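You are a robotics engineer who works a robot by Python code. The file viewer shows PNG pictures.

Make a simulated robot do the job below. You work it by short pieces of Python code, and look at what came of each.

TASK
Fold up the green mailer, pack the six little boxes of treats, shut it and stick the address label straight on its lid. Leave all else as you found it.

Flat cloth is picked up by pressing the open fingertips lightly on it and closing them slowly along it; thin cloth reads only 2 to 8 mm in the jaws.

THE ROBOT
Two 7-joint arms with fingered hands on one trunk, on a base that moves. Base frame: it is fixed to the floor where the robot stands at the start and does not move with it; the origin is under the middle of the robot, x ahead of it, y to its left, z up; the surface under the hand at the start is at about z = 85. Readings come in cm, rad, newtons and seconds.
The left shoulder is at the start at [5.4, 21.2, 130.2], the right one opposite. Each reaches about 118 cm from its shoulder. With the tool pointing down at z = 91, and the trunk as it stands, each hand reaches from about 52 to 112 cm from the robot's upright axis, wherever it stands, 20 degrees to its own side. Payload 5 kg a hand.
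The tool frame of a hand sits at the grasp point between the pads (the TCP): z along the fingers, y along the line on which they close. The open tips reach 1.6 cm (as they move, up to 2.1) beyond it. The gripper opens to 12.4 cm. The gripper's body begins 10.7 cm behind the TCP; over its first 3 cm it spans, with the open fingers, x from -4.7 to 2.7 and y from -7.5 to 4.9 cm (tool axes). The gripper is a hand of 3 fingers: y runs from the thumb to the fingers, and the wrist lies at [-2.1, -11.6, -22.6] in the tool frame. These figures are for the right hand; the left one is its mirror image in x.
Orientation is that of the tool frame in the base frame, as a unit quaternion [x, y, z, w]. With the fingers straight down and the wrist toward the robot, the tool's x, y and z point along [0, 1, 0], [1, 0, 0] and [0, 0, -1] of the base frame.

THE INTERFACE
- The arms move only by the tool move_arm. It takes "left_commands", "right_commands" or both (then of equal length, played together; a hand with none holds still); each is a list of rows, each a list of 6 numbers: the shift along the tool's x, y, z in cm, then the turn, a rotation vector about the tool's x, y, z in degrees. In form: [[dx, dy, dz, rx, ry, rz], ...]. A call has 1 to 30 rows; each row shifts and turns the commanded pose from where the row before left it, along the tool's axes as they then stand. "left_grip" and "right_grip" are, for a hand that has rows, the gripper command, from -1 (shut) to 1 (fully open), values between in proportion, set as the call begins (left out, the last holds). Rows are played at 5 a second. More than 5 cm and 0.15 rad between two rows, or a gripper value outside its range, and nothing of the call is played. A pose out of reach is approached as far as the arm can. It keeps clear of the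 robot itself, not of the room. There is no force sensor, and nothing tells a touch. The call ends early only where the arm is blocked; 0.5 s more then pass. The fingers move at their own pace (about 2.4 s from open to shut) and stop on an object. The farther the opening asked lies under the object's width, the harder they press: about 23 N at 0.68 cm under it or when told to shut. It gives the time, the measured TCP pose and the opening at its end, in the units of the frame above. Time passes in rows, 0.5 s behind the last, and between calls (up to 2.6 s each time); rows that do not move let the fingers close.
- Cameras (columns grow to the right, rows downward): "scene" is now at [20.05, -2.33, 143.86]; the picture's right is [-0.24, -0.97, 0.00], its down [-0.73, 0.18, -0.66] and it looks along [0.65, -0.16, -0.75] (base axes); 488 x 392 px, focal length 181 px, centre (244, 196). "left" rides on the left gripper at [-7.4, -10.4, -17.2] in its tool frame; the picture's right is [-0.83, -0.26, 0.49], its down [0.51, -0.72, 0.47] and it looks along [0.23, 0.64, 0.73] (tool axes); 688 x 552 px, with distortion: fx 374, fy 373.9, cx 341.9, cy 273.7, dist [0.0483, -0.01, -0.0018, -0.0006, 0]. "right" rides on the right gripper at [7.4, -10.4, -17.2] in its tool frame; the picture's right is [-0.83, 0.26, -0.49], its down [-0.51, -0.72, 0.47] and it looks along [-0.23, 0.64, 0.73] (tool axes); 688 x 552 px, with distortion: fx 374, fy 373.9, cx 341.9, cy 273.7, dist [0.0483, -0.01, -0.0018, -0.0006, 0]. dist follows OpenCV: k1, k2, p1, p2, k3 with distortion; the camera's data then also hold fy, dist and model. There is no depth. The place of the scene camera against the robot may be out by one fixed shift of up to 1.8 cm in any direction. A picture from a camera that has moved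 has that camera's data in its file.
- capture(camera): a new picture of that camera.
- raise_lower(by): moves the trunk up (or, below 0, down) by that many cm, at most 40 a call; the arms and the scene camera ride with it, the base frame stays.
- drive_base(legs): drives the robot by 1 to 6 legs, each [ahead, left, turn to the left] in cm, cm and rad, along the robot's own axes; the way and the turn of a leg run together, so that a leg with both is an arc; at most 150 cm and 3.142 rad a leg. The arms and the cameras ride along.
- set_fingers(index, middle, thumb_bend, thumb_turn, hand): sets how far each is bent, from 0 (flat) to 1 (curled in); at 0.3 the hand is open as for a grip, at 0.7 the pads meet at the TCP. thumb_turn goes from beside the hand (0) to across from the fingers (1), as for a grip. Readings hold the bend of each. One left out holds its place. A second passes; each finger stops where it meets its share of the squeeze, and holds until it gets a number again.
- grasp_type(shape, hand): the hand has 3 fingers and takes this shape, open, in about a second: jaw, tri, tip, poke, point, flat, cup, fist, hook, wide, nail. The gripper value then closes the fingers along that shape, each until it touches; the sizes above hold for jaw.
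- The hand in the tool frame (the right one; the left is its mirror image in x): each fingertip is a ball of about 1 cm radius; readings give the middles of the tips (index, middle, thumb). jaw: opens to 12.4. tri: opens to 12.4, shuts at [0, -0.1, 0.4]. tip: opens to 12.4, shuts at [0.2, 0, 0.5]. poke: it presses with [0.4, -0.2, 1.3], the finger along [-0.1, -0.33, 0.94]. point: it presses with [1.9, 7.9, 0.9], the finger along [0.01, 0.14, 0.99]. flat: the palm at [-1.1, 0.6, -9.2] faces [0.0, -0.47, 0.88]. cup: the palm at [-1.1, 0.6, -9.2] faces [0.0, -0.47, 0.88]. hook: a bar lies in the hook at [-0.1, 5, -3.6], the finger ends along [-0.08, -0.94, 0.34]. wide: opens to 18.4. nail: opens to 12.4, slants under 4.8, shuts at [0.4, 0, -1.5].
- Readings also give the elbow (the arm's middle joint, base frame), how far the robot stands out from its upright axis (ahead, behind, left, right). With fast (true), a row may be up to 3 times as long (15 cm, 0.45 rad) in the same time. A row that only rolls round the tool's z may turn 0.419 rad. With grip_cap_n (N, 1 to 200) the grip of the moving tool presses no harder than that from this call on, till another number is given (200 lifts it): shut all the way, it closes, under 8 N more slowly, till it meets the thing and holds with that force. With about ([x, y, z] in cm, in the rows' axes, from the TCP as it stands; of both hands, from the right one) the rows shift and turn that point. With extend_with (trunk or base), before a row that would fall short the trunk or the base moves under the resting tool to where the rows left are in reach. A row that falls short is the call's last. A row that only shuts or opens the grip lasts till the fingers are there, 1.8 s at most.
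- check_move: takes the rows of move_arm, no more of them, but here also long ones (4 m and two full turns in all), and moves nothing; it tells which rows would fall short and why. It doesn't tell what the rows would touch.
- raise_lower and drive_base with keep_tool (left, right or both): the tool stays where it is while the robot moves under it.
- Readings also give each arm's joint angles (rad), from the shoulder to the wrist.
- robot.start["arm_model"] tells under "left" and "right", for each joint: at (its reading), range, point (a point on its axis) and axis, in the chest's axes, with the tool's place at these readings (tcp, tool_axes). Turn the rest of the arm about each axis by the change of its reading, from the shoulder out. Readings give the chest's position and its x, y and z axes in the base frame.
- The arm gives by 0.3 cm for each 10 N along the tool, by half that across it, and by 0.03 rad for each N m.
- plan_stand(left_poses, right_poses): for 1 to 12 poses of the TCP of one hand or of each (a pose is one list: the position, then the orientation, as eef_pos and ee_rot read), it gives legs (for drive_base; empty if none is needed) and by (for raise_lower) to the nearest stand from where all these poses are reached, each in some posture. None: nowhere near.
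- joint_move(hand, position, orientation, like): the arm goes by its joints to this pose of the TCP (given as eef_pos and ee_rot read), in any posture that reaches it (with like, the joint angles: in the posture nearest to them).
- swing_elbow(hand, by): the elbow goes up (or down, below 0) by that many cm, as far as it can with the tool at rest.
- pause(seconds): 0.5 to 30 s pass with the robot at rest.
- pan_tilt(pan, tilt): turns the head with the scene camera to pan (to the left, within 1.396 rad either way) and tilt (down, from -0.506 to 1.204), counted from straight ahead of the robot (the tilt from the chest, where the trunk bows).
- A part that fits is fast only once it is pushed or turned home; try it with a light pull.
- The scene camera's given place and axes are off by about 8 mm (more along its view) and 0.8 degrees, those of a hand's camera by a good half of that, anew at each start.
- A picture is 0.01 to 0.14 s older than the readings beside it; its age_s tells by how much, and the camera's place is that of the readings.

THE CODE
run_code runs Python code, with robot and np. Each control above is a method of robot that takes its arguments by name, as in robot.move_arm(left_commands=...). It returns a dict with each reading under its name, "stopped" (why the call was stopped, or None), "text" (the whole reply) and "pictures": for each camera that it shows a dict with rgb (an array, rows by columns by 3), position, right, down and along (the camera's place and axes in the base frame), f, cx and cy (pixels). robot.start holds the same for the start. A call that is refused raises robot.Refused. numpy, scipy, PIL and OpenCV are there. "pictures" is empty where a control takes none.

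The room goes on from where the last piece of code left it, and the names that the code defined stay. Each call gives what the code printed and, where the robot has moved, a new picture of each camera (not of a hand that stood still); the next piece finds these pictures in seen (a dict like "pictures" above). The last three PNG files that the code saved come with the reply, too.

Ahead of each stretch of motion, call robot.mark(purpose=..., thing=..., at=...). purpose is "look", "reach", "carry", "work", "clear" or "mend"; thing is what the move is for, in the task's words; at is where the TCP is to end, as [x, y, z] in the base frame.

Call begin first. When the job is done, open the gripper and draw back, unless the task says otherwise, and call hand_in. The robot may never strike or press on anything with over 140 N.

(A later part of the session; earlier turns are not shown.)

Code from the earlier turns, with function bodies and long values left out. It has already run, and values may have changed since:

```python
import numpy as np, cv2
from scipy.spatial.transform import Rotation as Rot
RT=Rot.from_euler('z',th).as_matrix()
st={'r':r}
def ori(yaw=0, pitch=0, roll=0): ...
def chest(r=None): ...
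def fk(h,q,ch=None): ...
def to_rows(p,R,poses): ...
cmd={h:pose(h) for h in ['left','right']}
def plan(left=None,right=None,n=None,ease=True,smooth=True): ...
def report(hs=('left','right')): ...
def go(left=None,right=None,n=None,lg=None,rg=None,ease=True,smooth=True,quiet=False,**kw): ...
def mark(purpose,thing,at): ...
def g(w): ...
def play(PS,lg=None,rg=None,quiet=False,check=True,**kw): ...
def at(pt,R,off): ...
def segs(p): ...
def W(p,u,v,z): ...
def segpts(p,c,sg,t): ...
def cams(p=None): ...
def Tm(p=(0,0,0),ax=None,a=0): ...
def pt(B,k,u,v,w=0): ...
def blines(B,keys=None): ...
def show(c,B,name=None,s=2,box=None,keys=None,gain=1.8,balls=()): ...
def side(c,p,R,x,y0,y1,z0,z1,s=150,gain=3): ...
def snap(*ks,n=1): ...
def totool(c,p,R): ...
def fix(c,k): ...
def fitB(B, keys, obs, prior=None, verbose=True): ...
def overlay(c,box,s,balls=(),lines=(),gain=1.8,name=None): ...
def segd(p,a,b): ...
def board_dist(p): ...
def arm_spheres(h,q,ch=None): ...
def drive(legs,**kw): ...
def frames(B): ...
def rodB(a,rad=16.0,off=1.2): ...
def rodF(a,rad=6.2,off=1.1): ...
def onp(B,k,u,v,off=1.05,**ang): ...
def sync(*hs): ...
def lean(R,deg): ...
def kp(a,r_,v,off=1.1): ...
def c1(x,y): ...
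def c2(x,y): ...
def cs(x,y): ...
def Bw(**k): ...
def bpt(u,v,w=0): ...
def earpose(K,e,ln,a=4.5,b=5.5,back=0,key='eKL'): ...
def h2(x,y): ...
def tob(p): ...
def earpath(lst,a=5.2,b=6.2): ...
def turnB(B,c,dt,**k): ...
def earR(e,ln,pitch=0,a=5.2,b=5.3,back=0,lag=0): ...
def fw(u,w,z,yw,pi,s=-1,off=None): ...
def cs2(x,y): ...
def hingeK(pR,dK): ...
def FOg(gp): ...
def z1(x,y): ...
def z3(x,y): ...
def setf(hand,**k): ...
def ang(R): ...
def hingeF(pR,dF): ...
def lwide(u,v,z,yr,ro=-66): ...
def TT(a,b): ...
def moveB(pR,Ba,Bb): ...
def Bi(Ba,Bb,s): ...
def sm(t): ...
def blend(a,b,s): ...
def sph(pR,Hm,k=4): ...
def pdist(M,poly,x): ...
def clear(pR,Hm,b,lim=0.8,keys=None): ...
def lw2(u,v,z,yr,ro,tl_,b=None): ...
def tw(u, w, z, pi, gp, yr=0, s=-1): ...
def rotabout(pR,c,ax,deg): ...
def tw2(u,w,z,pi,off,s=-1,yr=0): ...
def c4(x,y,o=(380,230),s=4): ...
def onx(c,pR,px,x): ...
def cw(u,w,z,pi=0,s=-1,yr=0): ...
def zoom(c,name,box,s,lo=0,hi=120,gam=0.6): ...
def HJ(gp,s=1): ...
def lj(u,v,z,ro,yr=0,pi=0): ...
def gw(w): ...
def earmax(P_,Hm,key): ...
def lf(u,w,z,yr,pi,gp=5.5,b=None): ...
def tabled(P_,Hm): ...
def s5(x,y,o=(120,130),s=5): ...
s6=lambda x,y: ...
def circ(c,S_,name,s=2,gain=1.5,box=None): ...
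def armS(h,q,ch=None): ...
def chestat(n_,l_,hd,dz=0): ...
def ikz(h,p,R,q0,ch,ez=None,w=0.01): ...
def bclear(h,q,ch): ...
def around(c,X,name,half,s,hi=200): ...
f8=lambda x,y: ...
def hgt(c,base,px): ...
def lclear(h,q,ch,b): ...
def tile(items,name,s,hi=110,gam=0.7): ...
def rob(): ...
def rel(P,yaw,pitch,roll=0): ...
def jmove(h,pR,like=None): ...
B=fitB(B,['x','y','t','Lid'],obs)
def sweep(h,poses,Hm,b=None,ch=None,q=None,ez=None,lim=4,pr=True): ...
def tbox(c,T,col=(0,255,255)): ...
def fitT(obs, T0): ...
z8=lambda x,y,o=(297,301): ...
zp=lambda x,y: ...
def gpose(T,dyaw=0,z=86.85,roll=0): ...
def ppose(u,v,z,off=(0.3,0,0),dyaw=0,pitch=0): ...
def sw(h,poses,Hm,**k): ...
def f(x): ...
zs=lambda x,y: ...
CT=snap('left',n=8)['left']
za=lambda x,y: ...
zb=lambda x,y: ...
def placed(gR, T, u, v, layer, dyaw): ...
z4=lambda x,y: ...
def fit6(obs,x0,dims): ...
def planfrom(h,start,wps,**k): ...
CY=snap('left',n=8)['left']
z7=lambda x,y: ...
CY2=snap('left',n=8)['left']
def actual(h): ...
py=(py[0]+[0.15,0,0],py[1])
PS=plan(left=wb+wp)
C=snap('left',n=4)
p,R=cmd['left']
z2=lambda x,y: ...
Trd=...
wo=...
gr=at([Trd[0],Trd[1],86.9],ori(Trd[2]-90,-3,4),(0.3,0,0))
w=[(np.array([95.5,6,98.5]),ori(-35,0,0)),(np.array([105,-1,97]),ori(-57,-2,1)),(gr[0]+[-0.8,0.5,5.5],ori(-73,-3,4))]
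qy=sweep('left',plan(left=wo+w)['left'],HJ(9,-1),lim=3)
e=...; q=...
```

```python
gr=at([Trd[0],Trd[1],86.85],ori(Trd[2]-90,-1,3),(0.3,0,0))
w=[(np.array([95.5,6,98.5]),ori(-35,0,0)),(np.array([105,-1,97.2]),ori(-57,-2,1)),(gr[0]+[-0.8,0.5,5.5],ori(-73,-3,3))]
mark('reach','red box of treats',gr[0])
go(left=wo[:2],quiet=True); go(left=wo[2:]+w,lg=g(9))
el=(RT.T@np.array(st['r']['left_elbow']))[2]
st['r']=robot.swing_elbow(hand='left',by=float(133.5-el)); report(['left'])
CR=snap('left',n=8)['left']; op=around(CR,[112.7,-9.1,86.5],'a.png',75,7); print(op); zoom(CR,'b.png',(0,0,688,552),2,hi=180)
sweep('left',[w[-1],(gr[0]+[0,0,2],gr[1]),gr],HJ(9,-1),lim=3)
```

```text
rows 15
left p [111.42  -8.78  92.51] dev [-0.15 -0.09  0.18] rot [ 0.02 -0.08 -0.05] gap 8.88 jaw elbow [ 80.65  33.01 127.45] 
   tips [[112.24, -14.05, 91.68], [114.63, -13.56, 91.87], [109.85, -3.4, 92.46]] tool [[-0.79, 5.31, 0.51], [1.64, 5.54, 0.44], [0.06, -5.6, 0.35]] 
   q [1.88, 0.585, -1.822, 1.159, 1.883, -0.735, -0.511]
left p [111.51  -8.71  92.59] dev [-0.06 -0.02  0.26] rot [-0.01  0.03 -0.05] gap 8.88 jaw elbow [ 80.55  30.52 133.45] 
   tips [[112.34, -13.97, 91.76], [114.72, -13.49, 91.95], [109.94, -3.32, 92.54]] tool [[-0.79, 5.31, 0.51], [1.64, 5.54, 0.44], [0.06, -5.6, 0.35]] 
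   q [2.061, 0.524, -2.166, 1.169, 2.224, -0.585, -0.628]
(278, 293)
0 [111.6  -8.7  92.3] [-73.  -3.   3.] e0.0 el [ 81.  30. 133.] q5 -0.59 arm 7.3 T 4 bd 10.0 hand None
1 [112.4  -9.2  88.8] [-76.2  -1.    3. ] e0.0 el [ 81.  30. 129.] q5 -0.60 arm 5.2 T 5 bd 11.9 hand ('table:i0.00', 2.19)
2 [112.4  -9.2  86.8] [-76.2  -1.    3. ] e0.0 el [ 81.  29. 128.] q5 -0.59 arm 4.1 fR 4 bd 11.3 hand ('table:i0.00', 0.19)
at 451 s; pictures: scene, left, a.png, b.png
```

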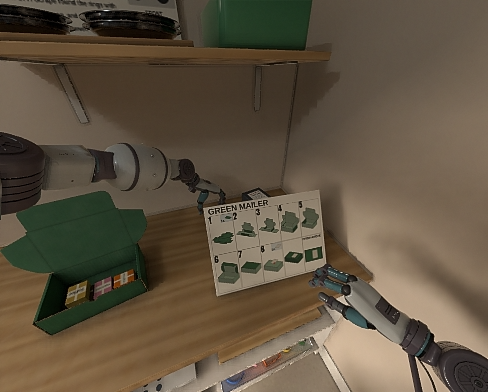

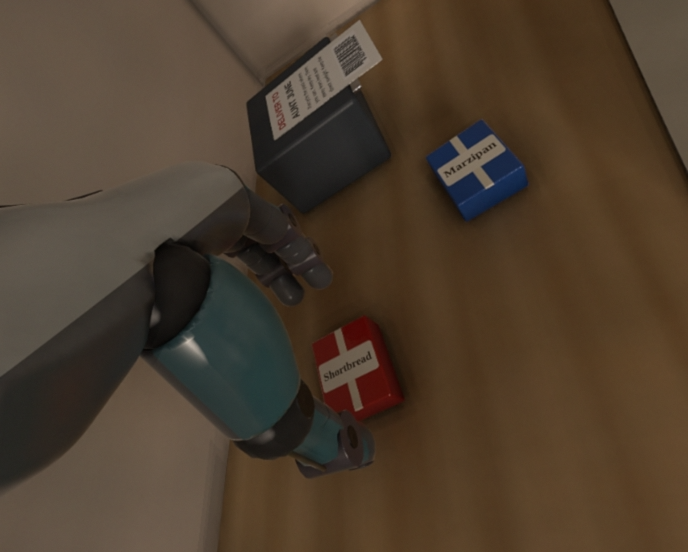

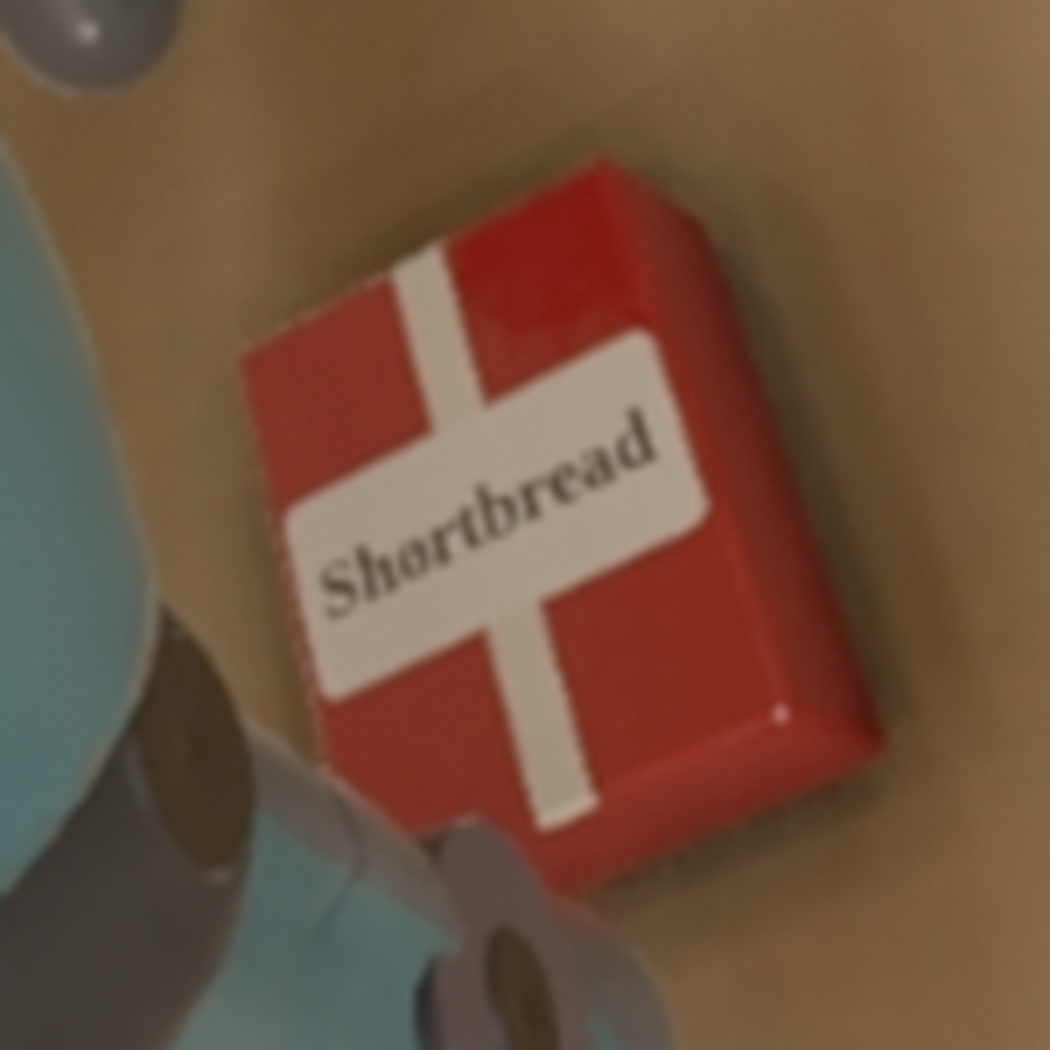

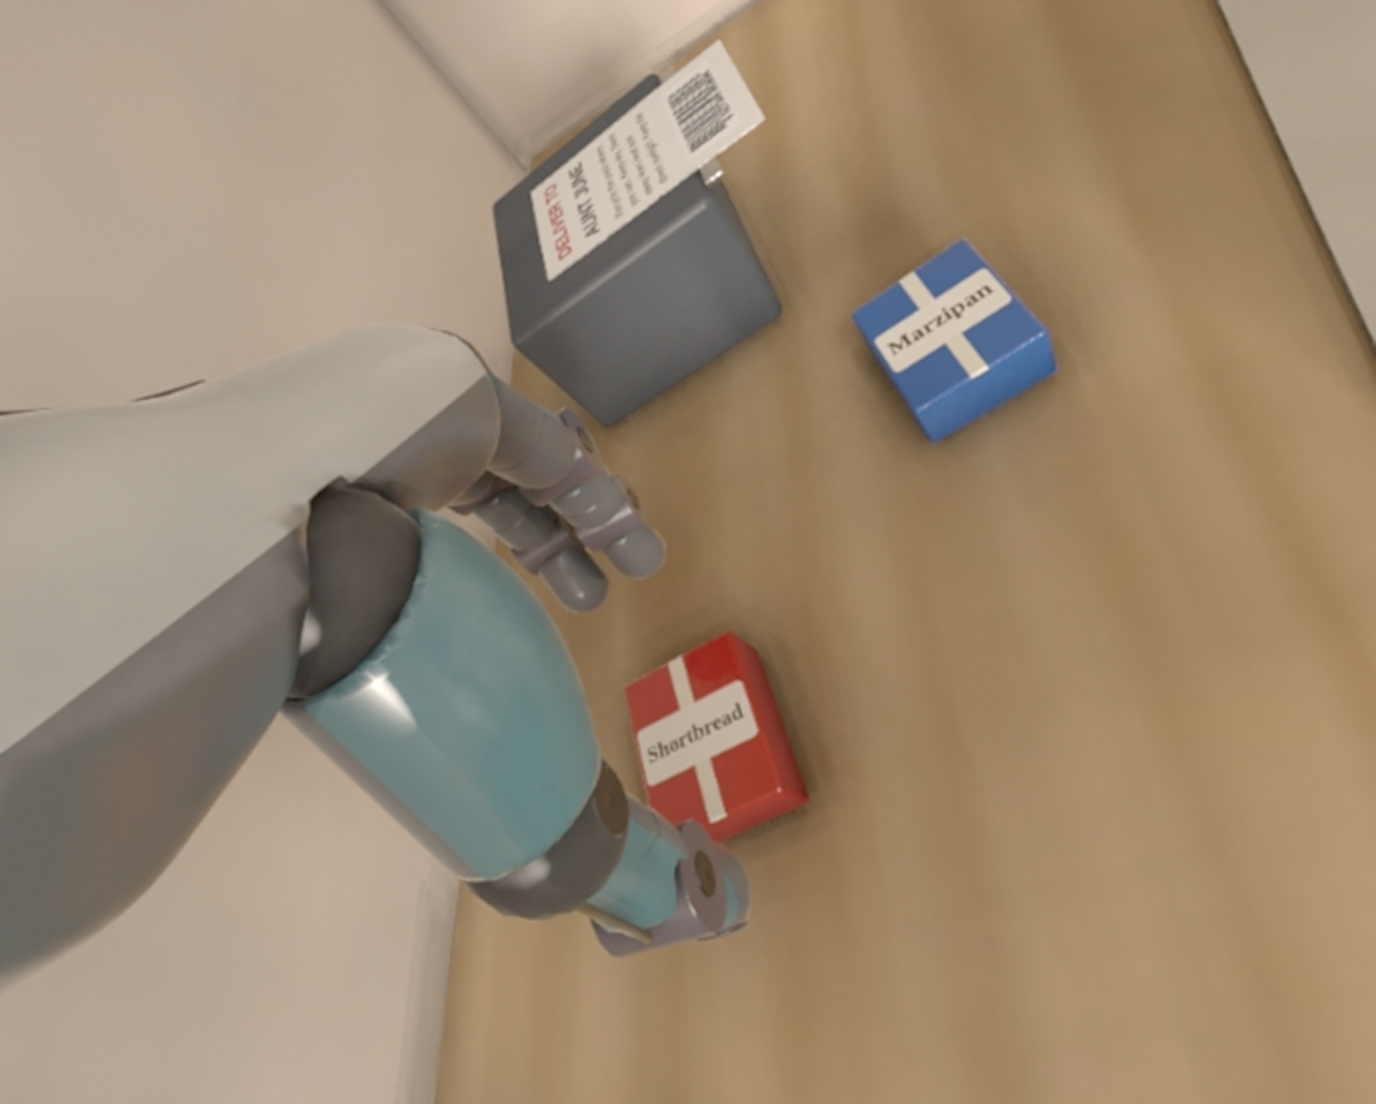

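```python
Trd=fitT([(CR,1,-1,1,*z7(238,356)),(CR,-1,-1,1,*z7(608,154)),(CR,-1,1,1,*z7(790,718)),(CR,-1,1,0,*z7(890,748)),(CR,-1,-1,0,*z7(705,222))],(112.7,-9.1,14,4.95,6.15,2.3))
gr=at([Trd[0]+0.1,Trd[1],86.85],ori(Trd[2]-90,-1,3),(0.3,0,0))
go(left=[(gr[0]+[0,0,2],gr[1]),gr],n=3,quiet=True)
go(left=[gr],n=1,lg=-1,grip_cap_n=8)
CR2=snap('left',n=8)['left']; zoom(CR2,'a.png',(0,0,688,552),1.5,hi=180)
pr2=placed(actual('left'),Trd,-0.6,-6.2,1,-90); pr2=(pr2[0]+[0.1,0,0],pr2[1])
wb=[(gr[0]+[-0.1,0,2.5],gr[1]),(gr[0]+[-0.8,0.5,5.5],ori(-73,-3,3)),(np.array([105,-1,97.2]),ori(-57,-2,1)),(np.array([95.5,6,98.5]),ori(-35,0,0)),(np.array([89.5,16,98.8]),ori(-13,3,1))]
wp=[(pr2[0]+[-0.3,-1,8.2],ori(B['t']-2,1,3)),(pr2[0]+[0,0,3.5],pr2[1]),pr2]
PS=plan(left=wb+wp); sw('left',PS['left'],HJ(6.1,-1),lim=3)
print(robot.check_move(left_commands=to_rows(*cmd['left'],PS['left']))['text'])
```

```text
T [112.75  -9.1   13.73   4.96   6.14   2.3 ] res [-0.1 -0.2  0.1  0.3  0.2 -0.6 -0.1  0.6 -0.1 -0. ]
rows 1
left p [112.28  -9.22  87.  ] dev [-0.27 -0.05  0.17] rot [ 0.18 -0.14  0.07] gap 5.77 jaw elbow [ 80.89  29.4  127.86] 
   tips [[112.48, -13.06, 86.37], [114.83, -12.61, 86.5], [111.33, -5.21, 86.66]] tool [[-0.76, 3.79, 0.51], [1.64, 3.91, 0.51], [0.01, -4.11, 0.42]] 
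   q [1.916, 0.504, -2.061, 1.052, 2.26, -0.592, -0.812]
0 [112.4  -9.2  89.5] [-76.1  -1.1   3. ] e0.0 el [ 81.  30. 129.] q5 -0.61 arm 5.3 T 5 bd 12.1 hand ('table:i0.00', 2.81)
2 [110.   -6.8  94.5] [-67.6  -2.6   2.4] e0.0 el [ 80.  33. 137.] q5 -0.51 arm 7.7 T 4 bd 8.0 hand None
4 [104.5  -0.6  97.3] [-55.7  -1.9   1. ] e0.0 el [ 77.  38. 145.] q5 -0.33 arm 9.5 T 3 bd 5.7 hand None
6 [97.4  4.2 98.3] [-40.1  -0.4   0.3] e0.0 el [ 73.  48. 143.] q5 -0.54 arm 9.8 fR 14 bd 7.5 hand None
8 [91.7 10.7 98.7] [-24.    1.5   0.6] e0.0 el [ 69.  55. 140.] q5 -0.84 arm 8.0 fR 15 bd 10.9 hand None
10 [89.3 18.5 98.7] [-8.4  2.5  1.4] e0.0 el [ 64.  61. 137.] q5 -1.06 arm 8.2 fR 15 bd 16.9 hand None
12 [89.1 25.7 97.8] [5.6 1.2 2.8] e0.0 el [ 61.  64. 135.] q5 -1.22 arm 7.0 Lid 15 bd 19.3 hand None
14 [89.4 27.2 92. ] [ 9.5 -1.   3. ] e0.0 el [ 62.  63. 134.] q5 -1.17 arm 5.1 Lid 15 bd 18.5 hand ('Lid:i2.00', 1.65)
15 [89.4 27.2 89.4] [ 9.5 -1.   3. ] e0.0 el [ 63.  62. 134.] q5 -1.14 arm 4.6 Lid 15 bd 18.1 hand ('F:t1.50', 1.23)
every row is in reach
left fingertips at the last pose, as now bent (base frame): [[96.9, -2.4, 88.9], [97.3, -0.1, 89.1], [89.2, -0.5, 89.2]]
at 454 s; pictures: scene, left, a.png
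```

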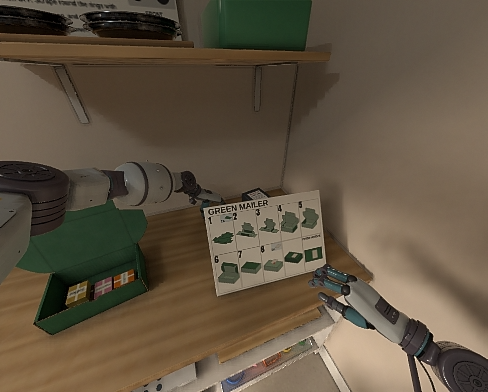

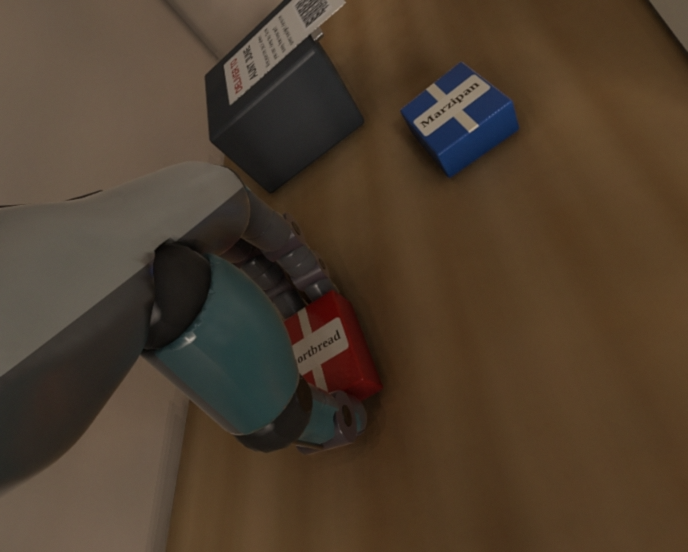

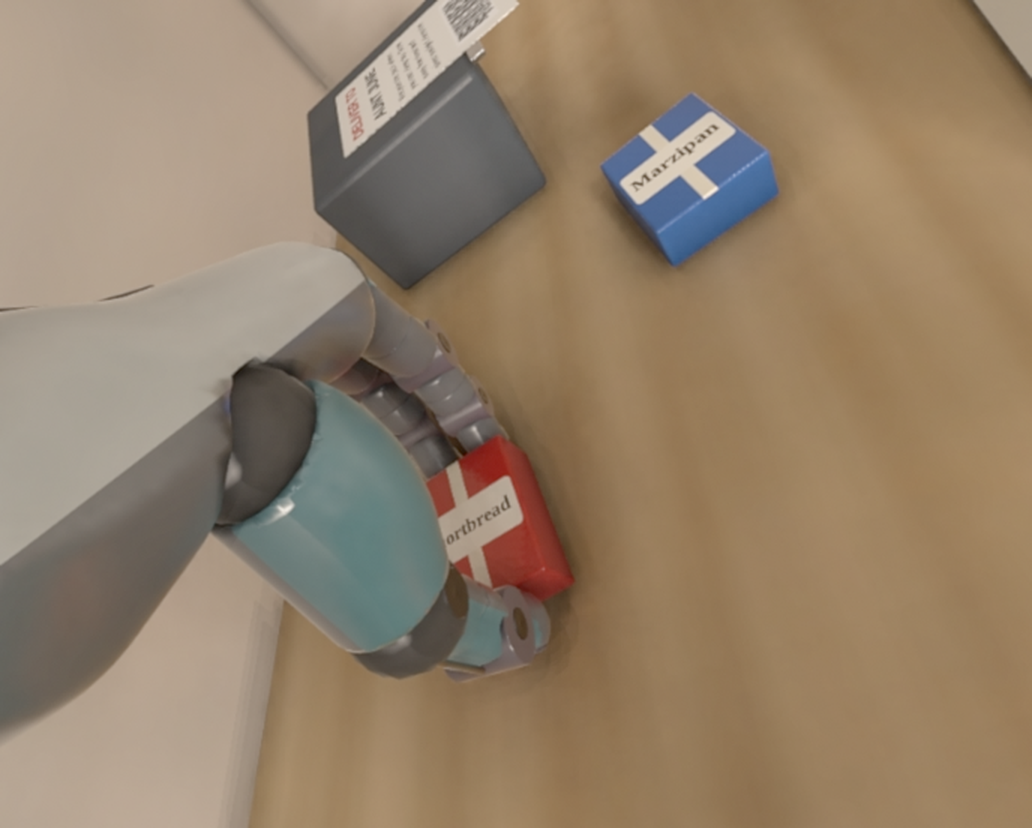

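```python
mark('carry','red box of treats into the mailer',pr2[0])
PS['left'][-1]=(pr2[0]+[0,0,-0.08],pr2[1])
play(PS)
C=snap('left',n=4); zoom(C['left'],'a.png',(60,170,560,552),2.5,hi=110,gam=0.6)
```

```text
rows 16
left p [89.28 27.14 89.67] dev [-0.09 -0.04  0.38] rot [ 0.05 -0.13 -0.04] gap 5.71 jaw elbow [ 61.57  63.31 129.84] 
   tips [[93.07, 27.03, 89.09], [92.69, 29.33, 89.21], [85.25, 26.47, 89.4]] tool [[-0.76, 3.72, 0.48], [1.58, 3.73, 0.49], [-0.01, -4.08, 0.33]] 
   q [2.03, 1.344, -2.135, 2.199, 0.621, -1.208, 1.648]
at 458 s; pictures: scene, left, a.png
```

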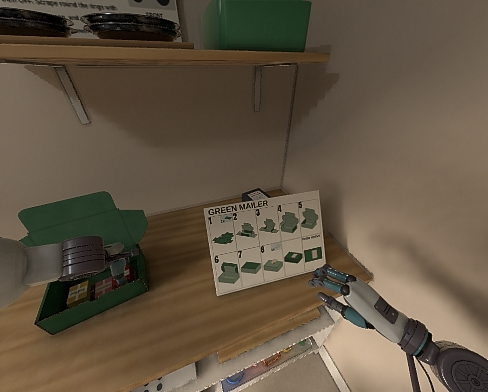

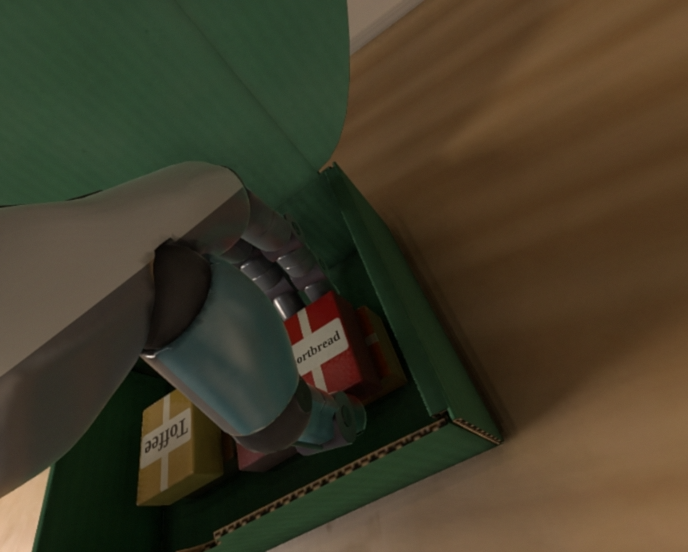

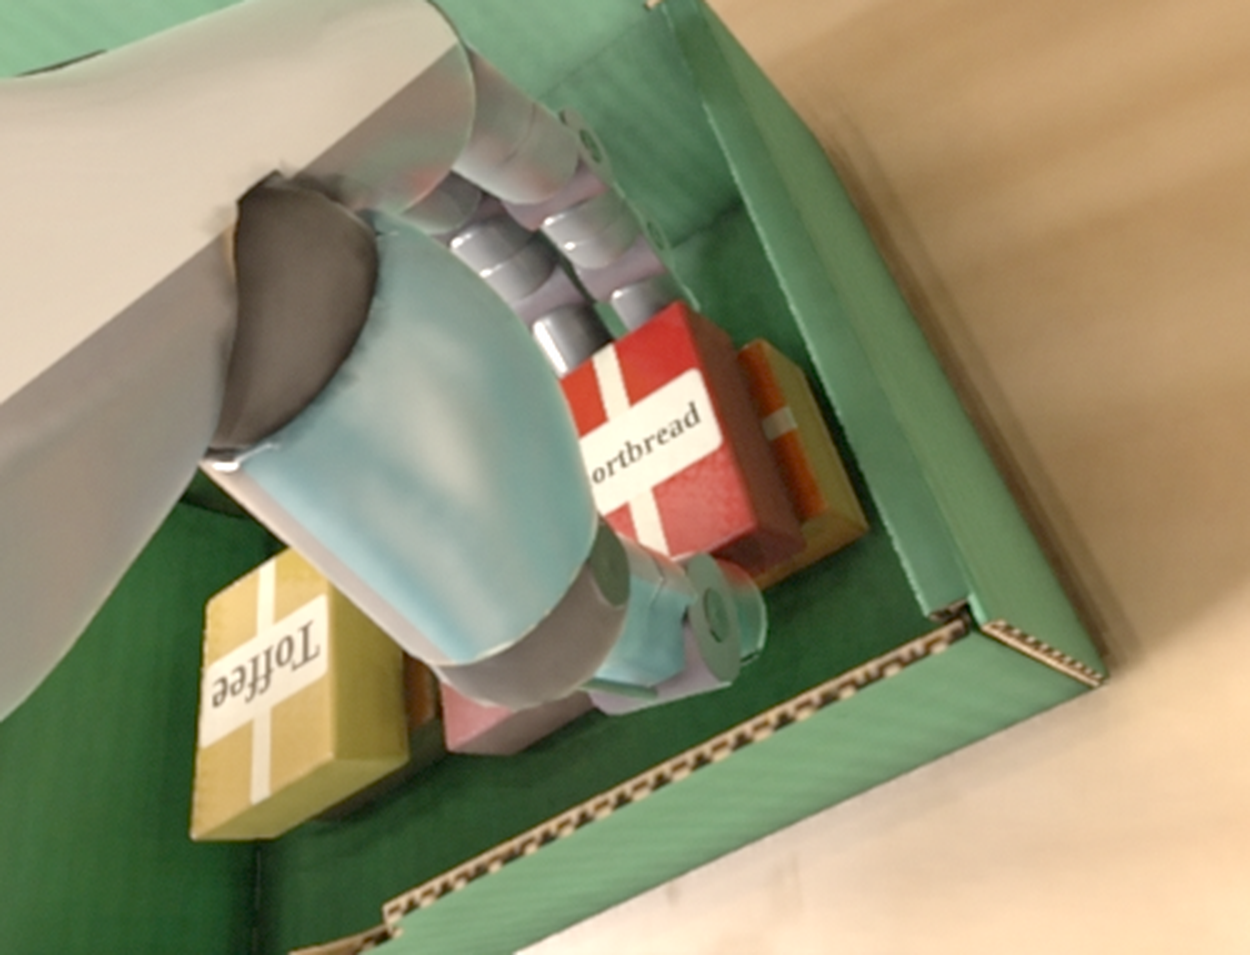

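```python
mark('clear','red box of treats',pr2[0]+[0,0,8])
go(left=[cmd['left']],n=1,lg=g(7.6),quiet=True); print(st['r']['left_fingertips'])
zoom(CR,'a.png',(235,10,400,225),6,hi=170,gam=0.7); zoom(CY2,'b.png',(85,65,250,205),7,hi=170,gam=0.7); zoom(CY,'c.png',(135,80,285,205),7,hi=170,gam=0.7)
s15=lambda x,y:(x/1.5-0.5,y/1.5-0.5)
Tbl=fitT([(CR,1,-1,1,*h2(852,316)),(CR,-1,-1,1,*h2(965,238)),(CR,-1,1,1,*h2(1048,332)),(CR,1,1,1,*h2(915,412)),(CR,1,1,0,*h2(935,443)),(CR,-1,1,0,*h2(1056,370)),(CY,-1,-1,1,*h2(681,365)),(CY,-1,1,0,*h2(742,479)),(CY,-1,1,1,*h2(724,445))],(101.3,-23,14,4.95,6.15,2.3))
```

```text
[[-0.78, 4.62, 0.46], [1.58, 4.72, 0.48], [-0.01, -4.96, 0.28]]
T [101.23 -22.82  15.31   4.92   5.99   2.38] res [-0.3 -0.6 -1.   0.3 -0.8 -1.4  0.3 -1.  -1.   0.1  0.1 -0.2  0.7  1.2  1.6  1.3  1.   1.4]
at 459 s; pictures: scene, left, a.png, b.png, c.png
```

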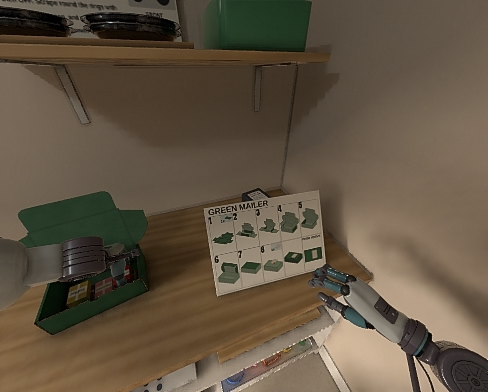

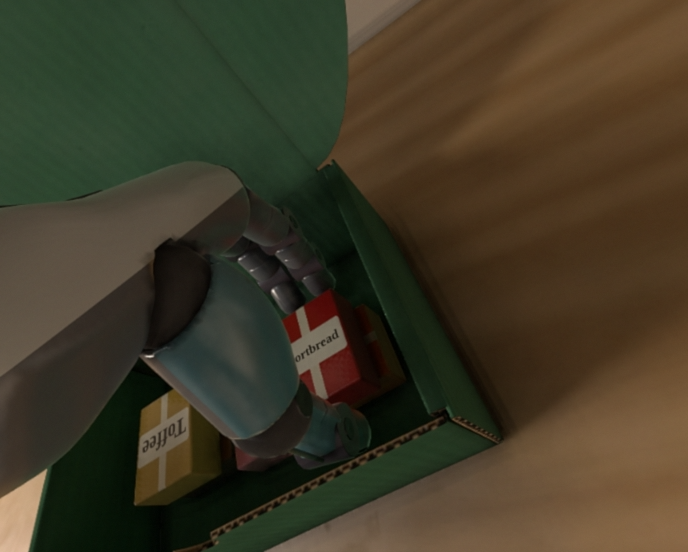

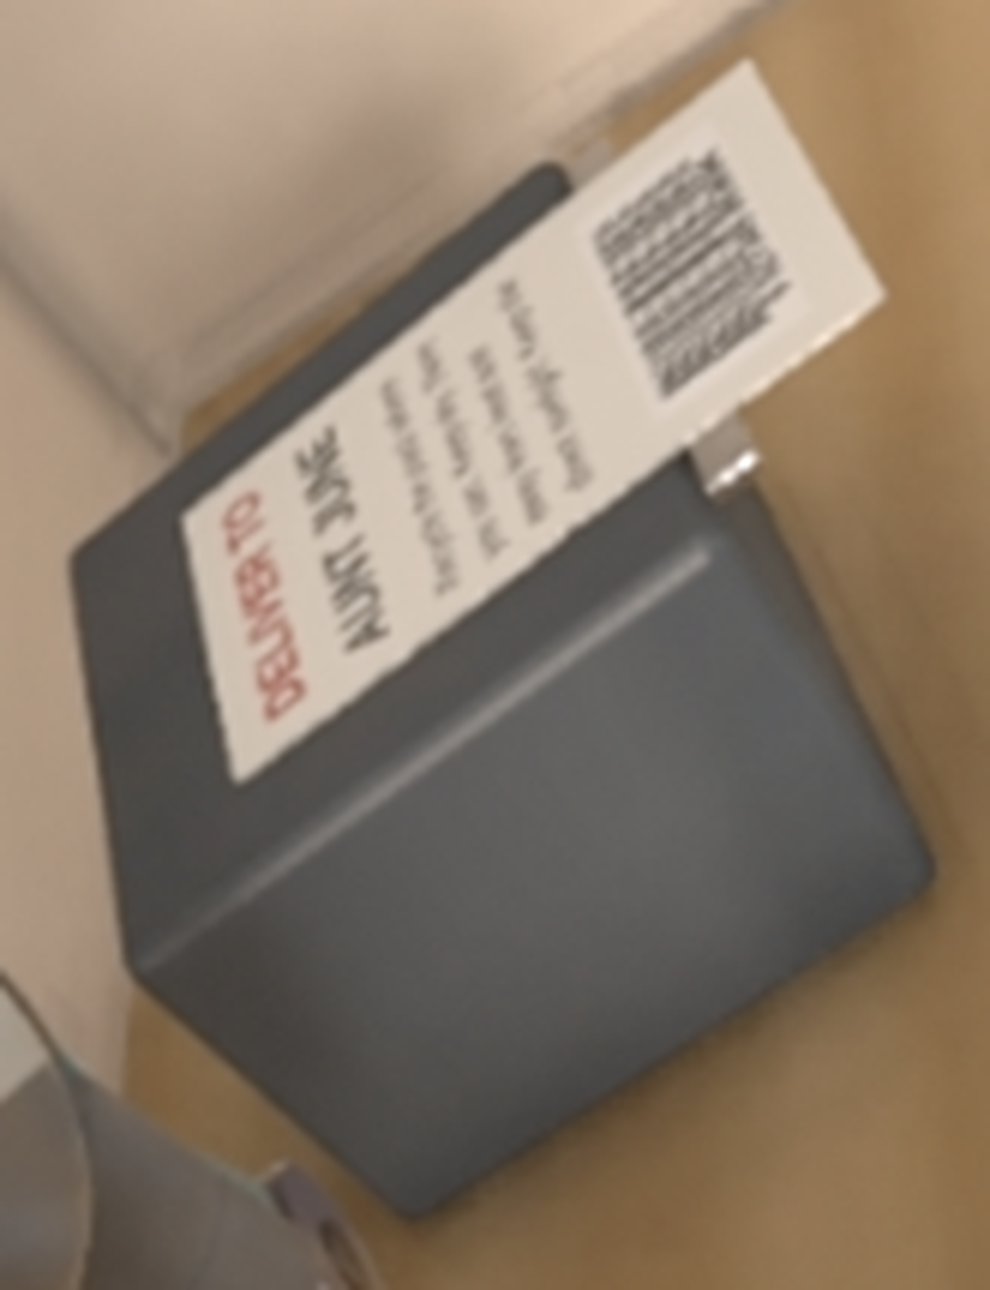

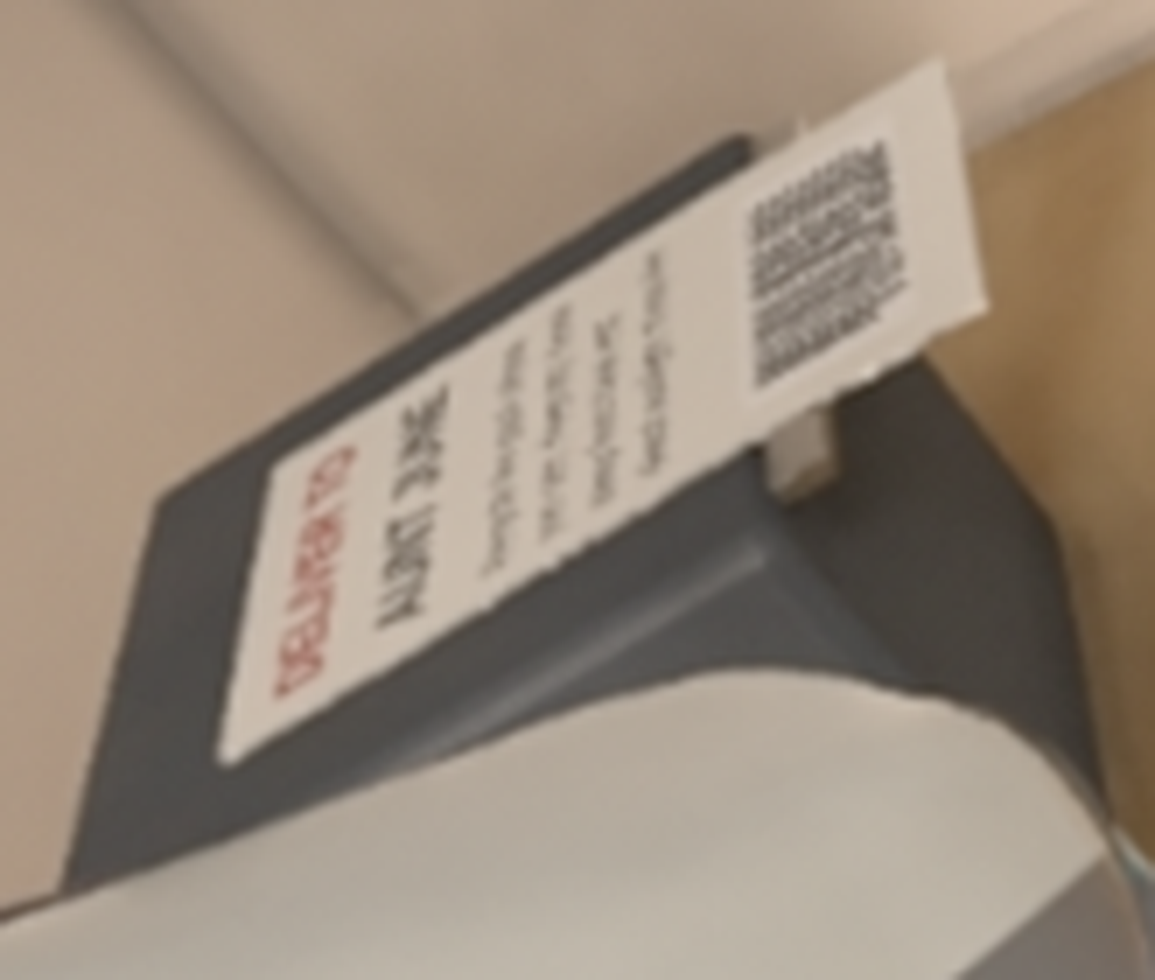

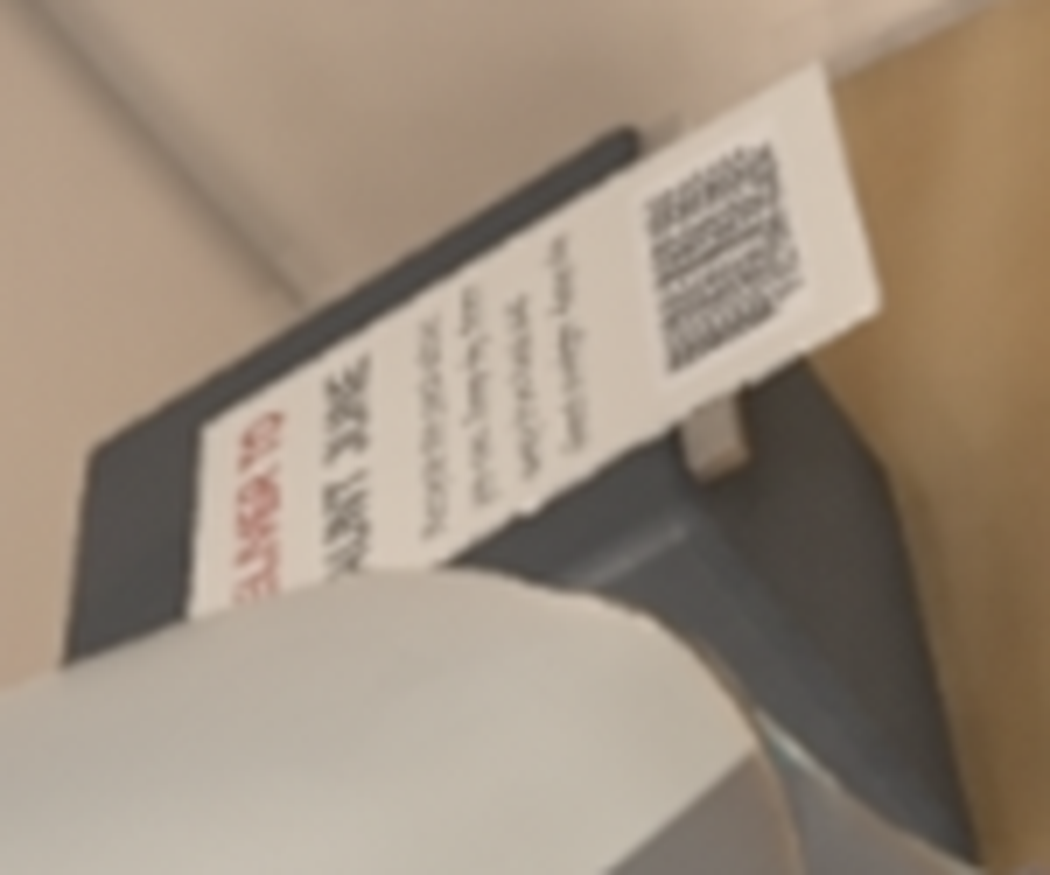

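```python
import inspect
print(B)
print(Tbl)
report()
C=snap('left','right','scene',n=2)
zoom(C['scene'],'s.png',(0,0,488,392),2)
zoom(C['left'],'l.png',(0,0,688,552),2)
```

```text
{'x': 88.76, 'y': 33.86, 't': 9.5, 'z': 85.2, 'F': 89, 'K': 89, 'Lid': -8.710412125615953, 'T': 0, 'eFL': 90, 'eFR': 90, 'eKL': 90, 'eKR': 90, 'SL': 90, 'SR': 90, 's1L': 90, 's2L': 90, 's1R': 90, 's2R': 90, 'fL': 0, 'fR': 0, 'pitch': 0, 'roll': 0}
[101.23 -22.82  15.31   4.92   5.99   2.38]
left p [89.17 27.06 89.43] dev [-0.2  -0.12  0.14] rot [ 0.05 -0.13 -0.04] gap 7.45 jaw elbow [ 61.57  63.31 129.84] 
   tips [[93.85, 27.08, 88.86], [93.56, 29.42, 88.96], [84.28, 26.24, 89.22]] tool [[-0.78, 4.62, 0.46], [1.58, 4.72, 0.48], [-0.01, -4.96, 0.28]] 
   q [2.028, 1.344, -2.136, 2.199, 0.618, -1.208, 1.651]
right p [ 57.73 -27.68  99.03] dev [-0.45 -0.1   0.03] rot [-0.01 -0.17 -0.2 ] gap 3.22 fingers elbow [ -5.02 -26.53  90.57] 
   tips [[59.31, -26.11, 100.49], [60.05, -28.44, 100.58], [56.8, -28.32, 97.17]] tool [[0.91, 2.42, 0.62], [-1.53, 2.41, 0.47], [-0.27, -2.13, 0.35]] 
   q [-0.157, 0.379, 0.323, 2.443, 1.524, -0.733, -0.894]
at 459 s; pictures: s.png, l.png
```

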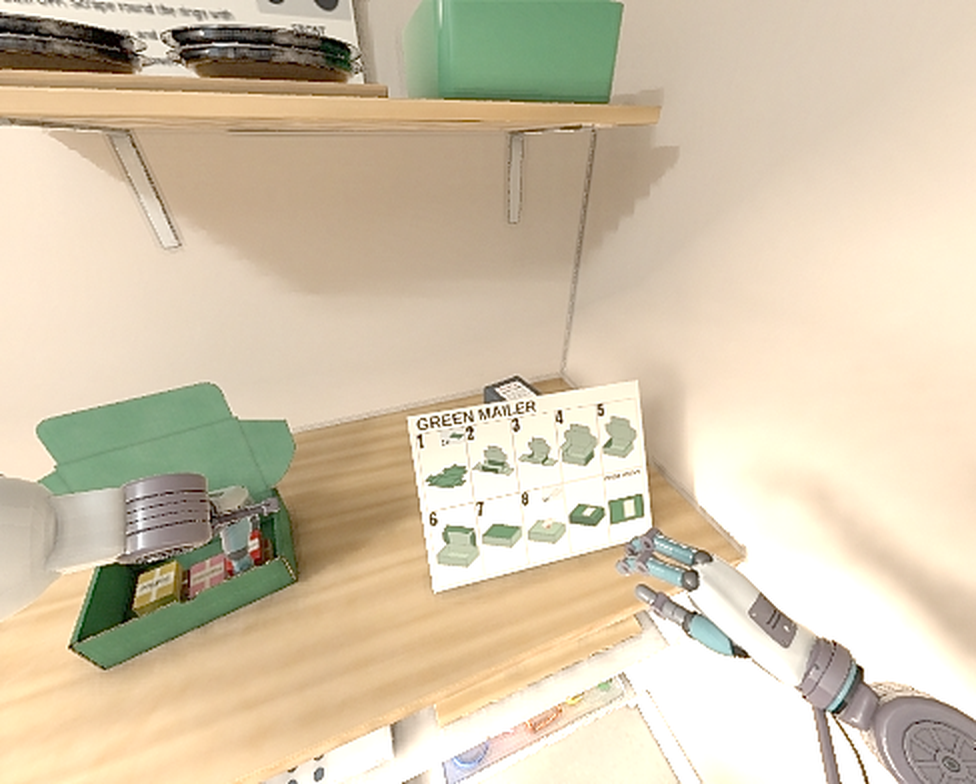

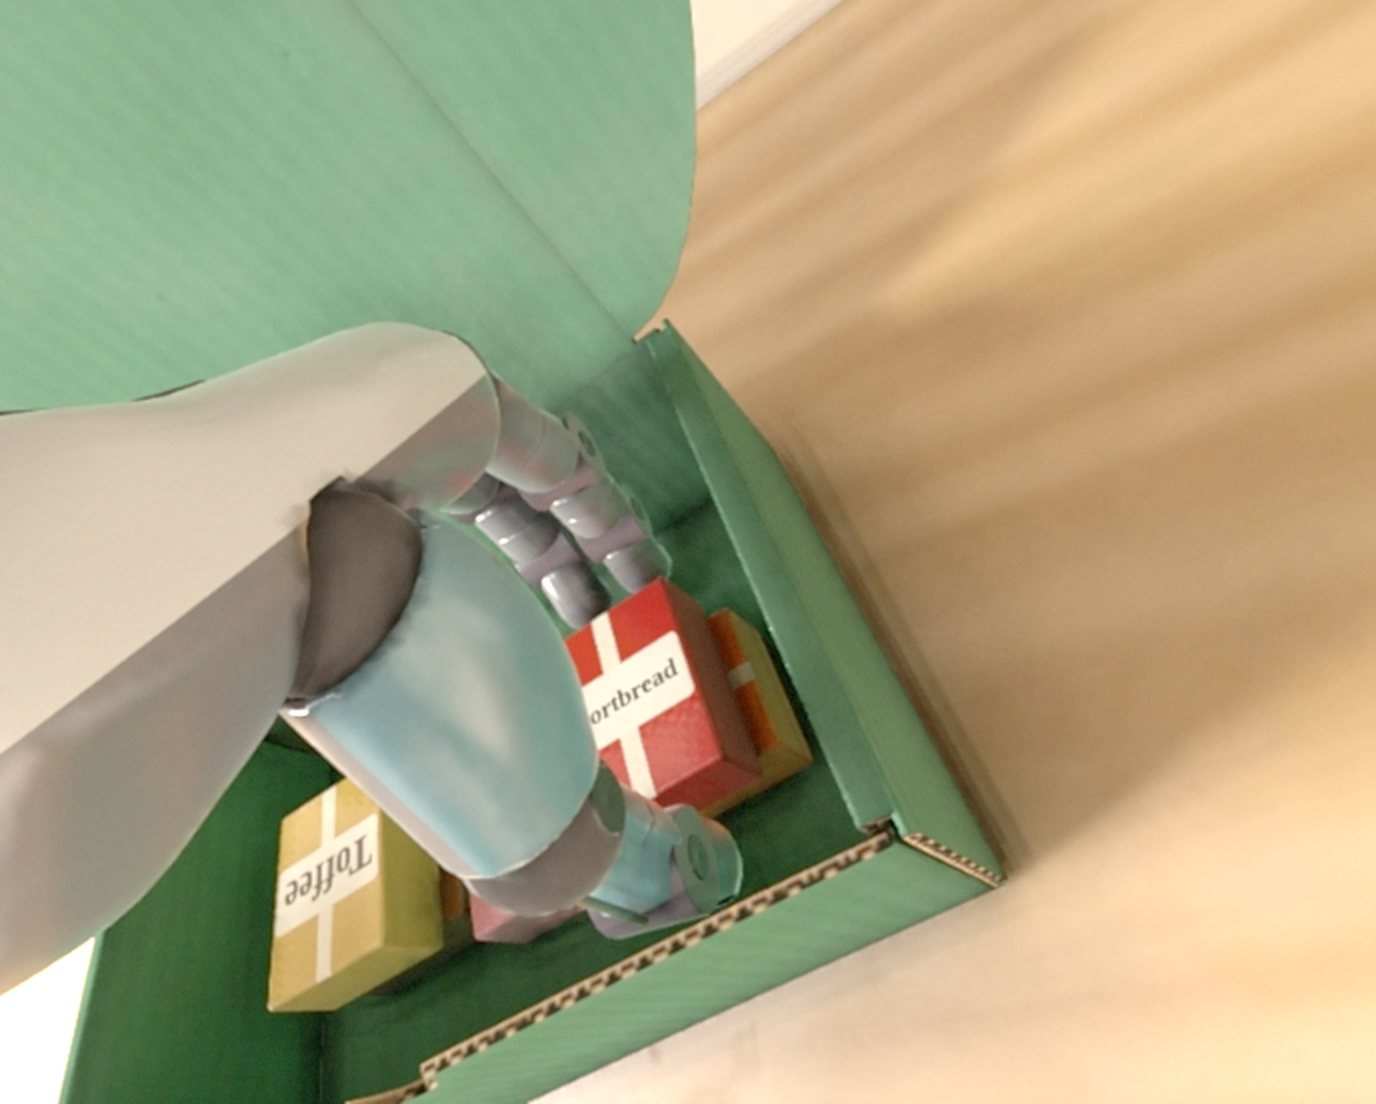

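```python
print(rob()); print(chest()); print(cmd['left'][0],ang(cmd['left'][1]))
```

```text
(array([21.31,  6.43,  0.  ]), np.float64(-19.18389044739885))
(array([ 24.49,   5.38, 131.19]), array([[ 0.88,  0.33,  0.33],
       [-0.31,  0.94, -0.12],
       [-0.35,  0.  ,  0.94]]))
[89.37 27.18 89.29] [ 9.5 -1.   3. ]
at 459 s; pictures: none, as the robot has not moved
```

```python
p0,R0=cmd['left']
w1=[(p0+[-0.3,0,4.5],R0),(p0+[-1.3,-1,8.3],ori(6,0,2)),(np.array([86.5,17,98.5]),ori(-10,0,0))]
PS=planfrom('left',cmd['left'],w1)
q1=sw('left',PS,HJ(7.6,-1))
```

```text
0 [89.2 27.2 92.2] [-0. -0.  0.] e0.0 el [ 61.  64. 130.] q5 -1.24 arm 5.3 Lid 15 bd 18.5 hand ('F:t0.75', 1.21)
2 [87.6 24.8 98. ] [ 1.7 -0.1  1.5] e0.0 el [ 62.  63. 132.] q5 -1.40 arm 8.3 Lid 15 bd 17.3 hand ('F:t0.00', 3.64)
4 [86.5 17.  98.5] [-10.  -0.   0.] e0.0 el [ 66.  60. 133.] q5 -1.33 arm 10.6 fR 15 bd 14.7 hand None
at 459 s; pictures: none, as the robot has not moved
```

```python
def ride(pR,d,dturn=0):
    A,hd=rob(); Rz=Rot.from_euler('z',dturn,degrees=True).as_matrix()
    h_=np.radians(hd+dturn/2); Bb=A+d*np.array([np.cos(h_),np.sin(h_),0])
    return (Bb+Rz@(pR[0]-A),Rz@pR[1]),Bb,hd+dturn
e1=PS[-1]
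for d in (6.5,):
    s2,Bb,hd=ride(e1,d)
    print(s2[0],Bb,hd)
    A,hd0=rob(); ch0=chest(); ch=(ch0[0]+(Bb-A),ch0[1])
    for roll in (-10,):
        G=gpose(Tbl,-90,roll=roll)
        w2=[(np.array([96.5,4,96.5]),ori(-42,0,-4)),(np.array([100,-6,93.3]),ori(-66,0,-8)),(G[0]+[-0.3,6,5],G[1]),(G[0]+[0,0,4],G[1]),G]
        PS2=planfrom('left',s2,w2)
        q2=sweep('left',PS2,HJ(8,-1),ch=ch,q=q1)
```

```text
[92.64 14.86 98.5 ] [27.45  4.29  0.  ] -19.18389044739885
0 [93.1 13.5 98.4] [-14.5  -0.1  -0.6] e0.0 el [ 73.  57. 133.] q5 -1.26 arm 5.3 fR 15 bd 9.4 hand ('fR:m2.00', 1.83)
1 [93.7 11.8 98.1] [-19.9  -0.2  -1.2] e0.0 el [ 73.  57. 133.] q5 -1.19 arm 5.4 fR 15 bd 8.9 hand ('fR:m2.25', 3.84)
2 [94.5  9.7 97.7] [-26.2  -0.3  -2. ] e0.0 el [ 74.  56. 133.] q5 -1.10 arm 6.0 fR 15 bd 8.2 hand None
3 [95.4  7.3 97.2] [-33.1  -0.2  -2.9] e0.0 el [ 75.  54. 133.] q5 -1.00 arm 7.2 fR 15 bd 7.2 hand None
4 [96.3  4.6 96.6] [-40.5  -0.   -3.8] e0.0 el [ 77.  53. 133.] q5 -0.89 arm 9.2 fR 15 bd 6.0 hand None
5 [97.5  1.6 95.8] [-48.2  -0.2  -5. ] e0.0 el [ 78.  50. 134.] q5 -0.78 arm 9.8 T 3 bd 4.2 hand None
6 [98.8 -1.5 94.6] [-56.   -0.2  -6.3] e0.0 el [ 80.  48. 134.] q5 -0.67 arm 7.8 T 4 bd 2.1 hand None
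7 [99.8 -5.  93.5] [-63.8  -0.1  -7.6] e0.0 el [ 82.  44. 133.] q5 -0.60 arm 6.3 T 4 bd 0.3 hand None
8 [100.3  -9.   92.8] [-68.6  -0.   -8.6] e0.0 el [ 84.  41. 132.] q5 -0.58 arm 6.6 T 4 bd -0.5 hand None
9 [100.5 -13.4  92.3] [-72.   -0.   -9.4] e0.0 el [ 85.  37. 132.] q5 -0.58 arm 8.0 T 5 bd 0.7 hand None
10 [100.7 -17.6  91.8] [-74.7  -0.  -10. ] e0.0 el [ 86.  33. 130.] q5 -0.59 arm 9.8 T 5 bd 1.8 hand None
11 [100.9 -22.   91.3] [-74.7  -0.  -10. ] e0.0 el [ 87.  29. 130.] q5 -0.59 arm 12.1 T 8 bd 2.5 hand None
12 [101.  -22.9  90. ] [-74.7  -0.  -10. ] e0.0 el [ 87.  27. 129.] q5 -0.58 arm 11.9 T 8 bd 2.9 hand ('table:m0.00', 3.1)
13 [101.  -22.9  86.9] [-74.7  -0.  -10. ] e0.0 el [ 87.  27. 127.] q5 -0.55 arm 10.7 fR 5 bd 1.7 hand ('table:m0.00', -0.05)
at 459 s; pictures: none, as the robot has not moved
```

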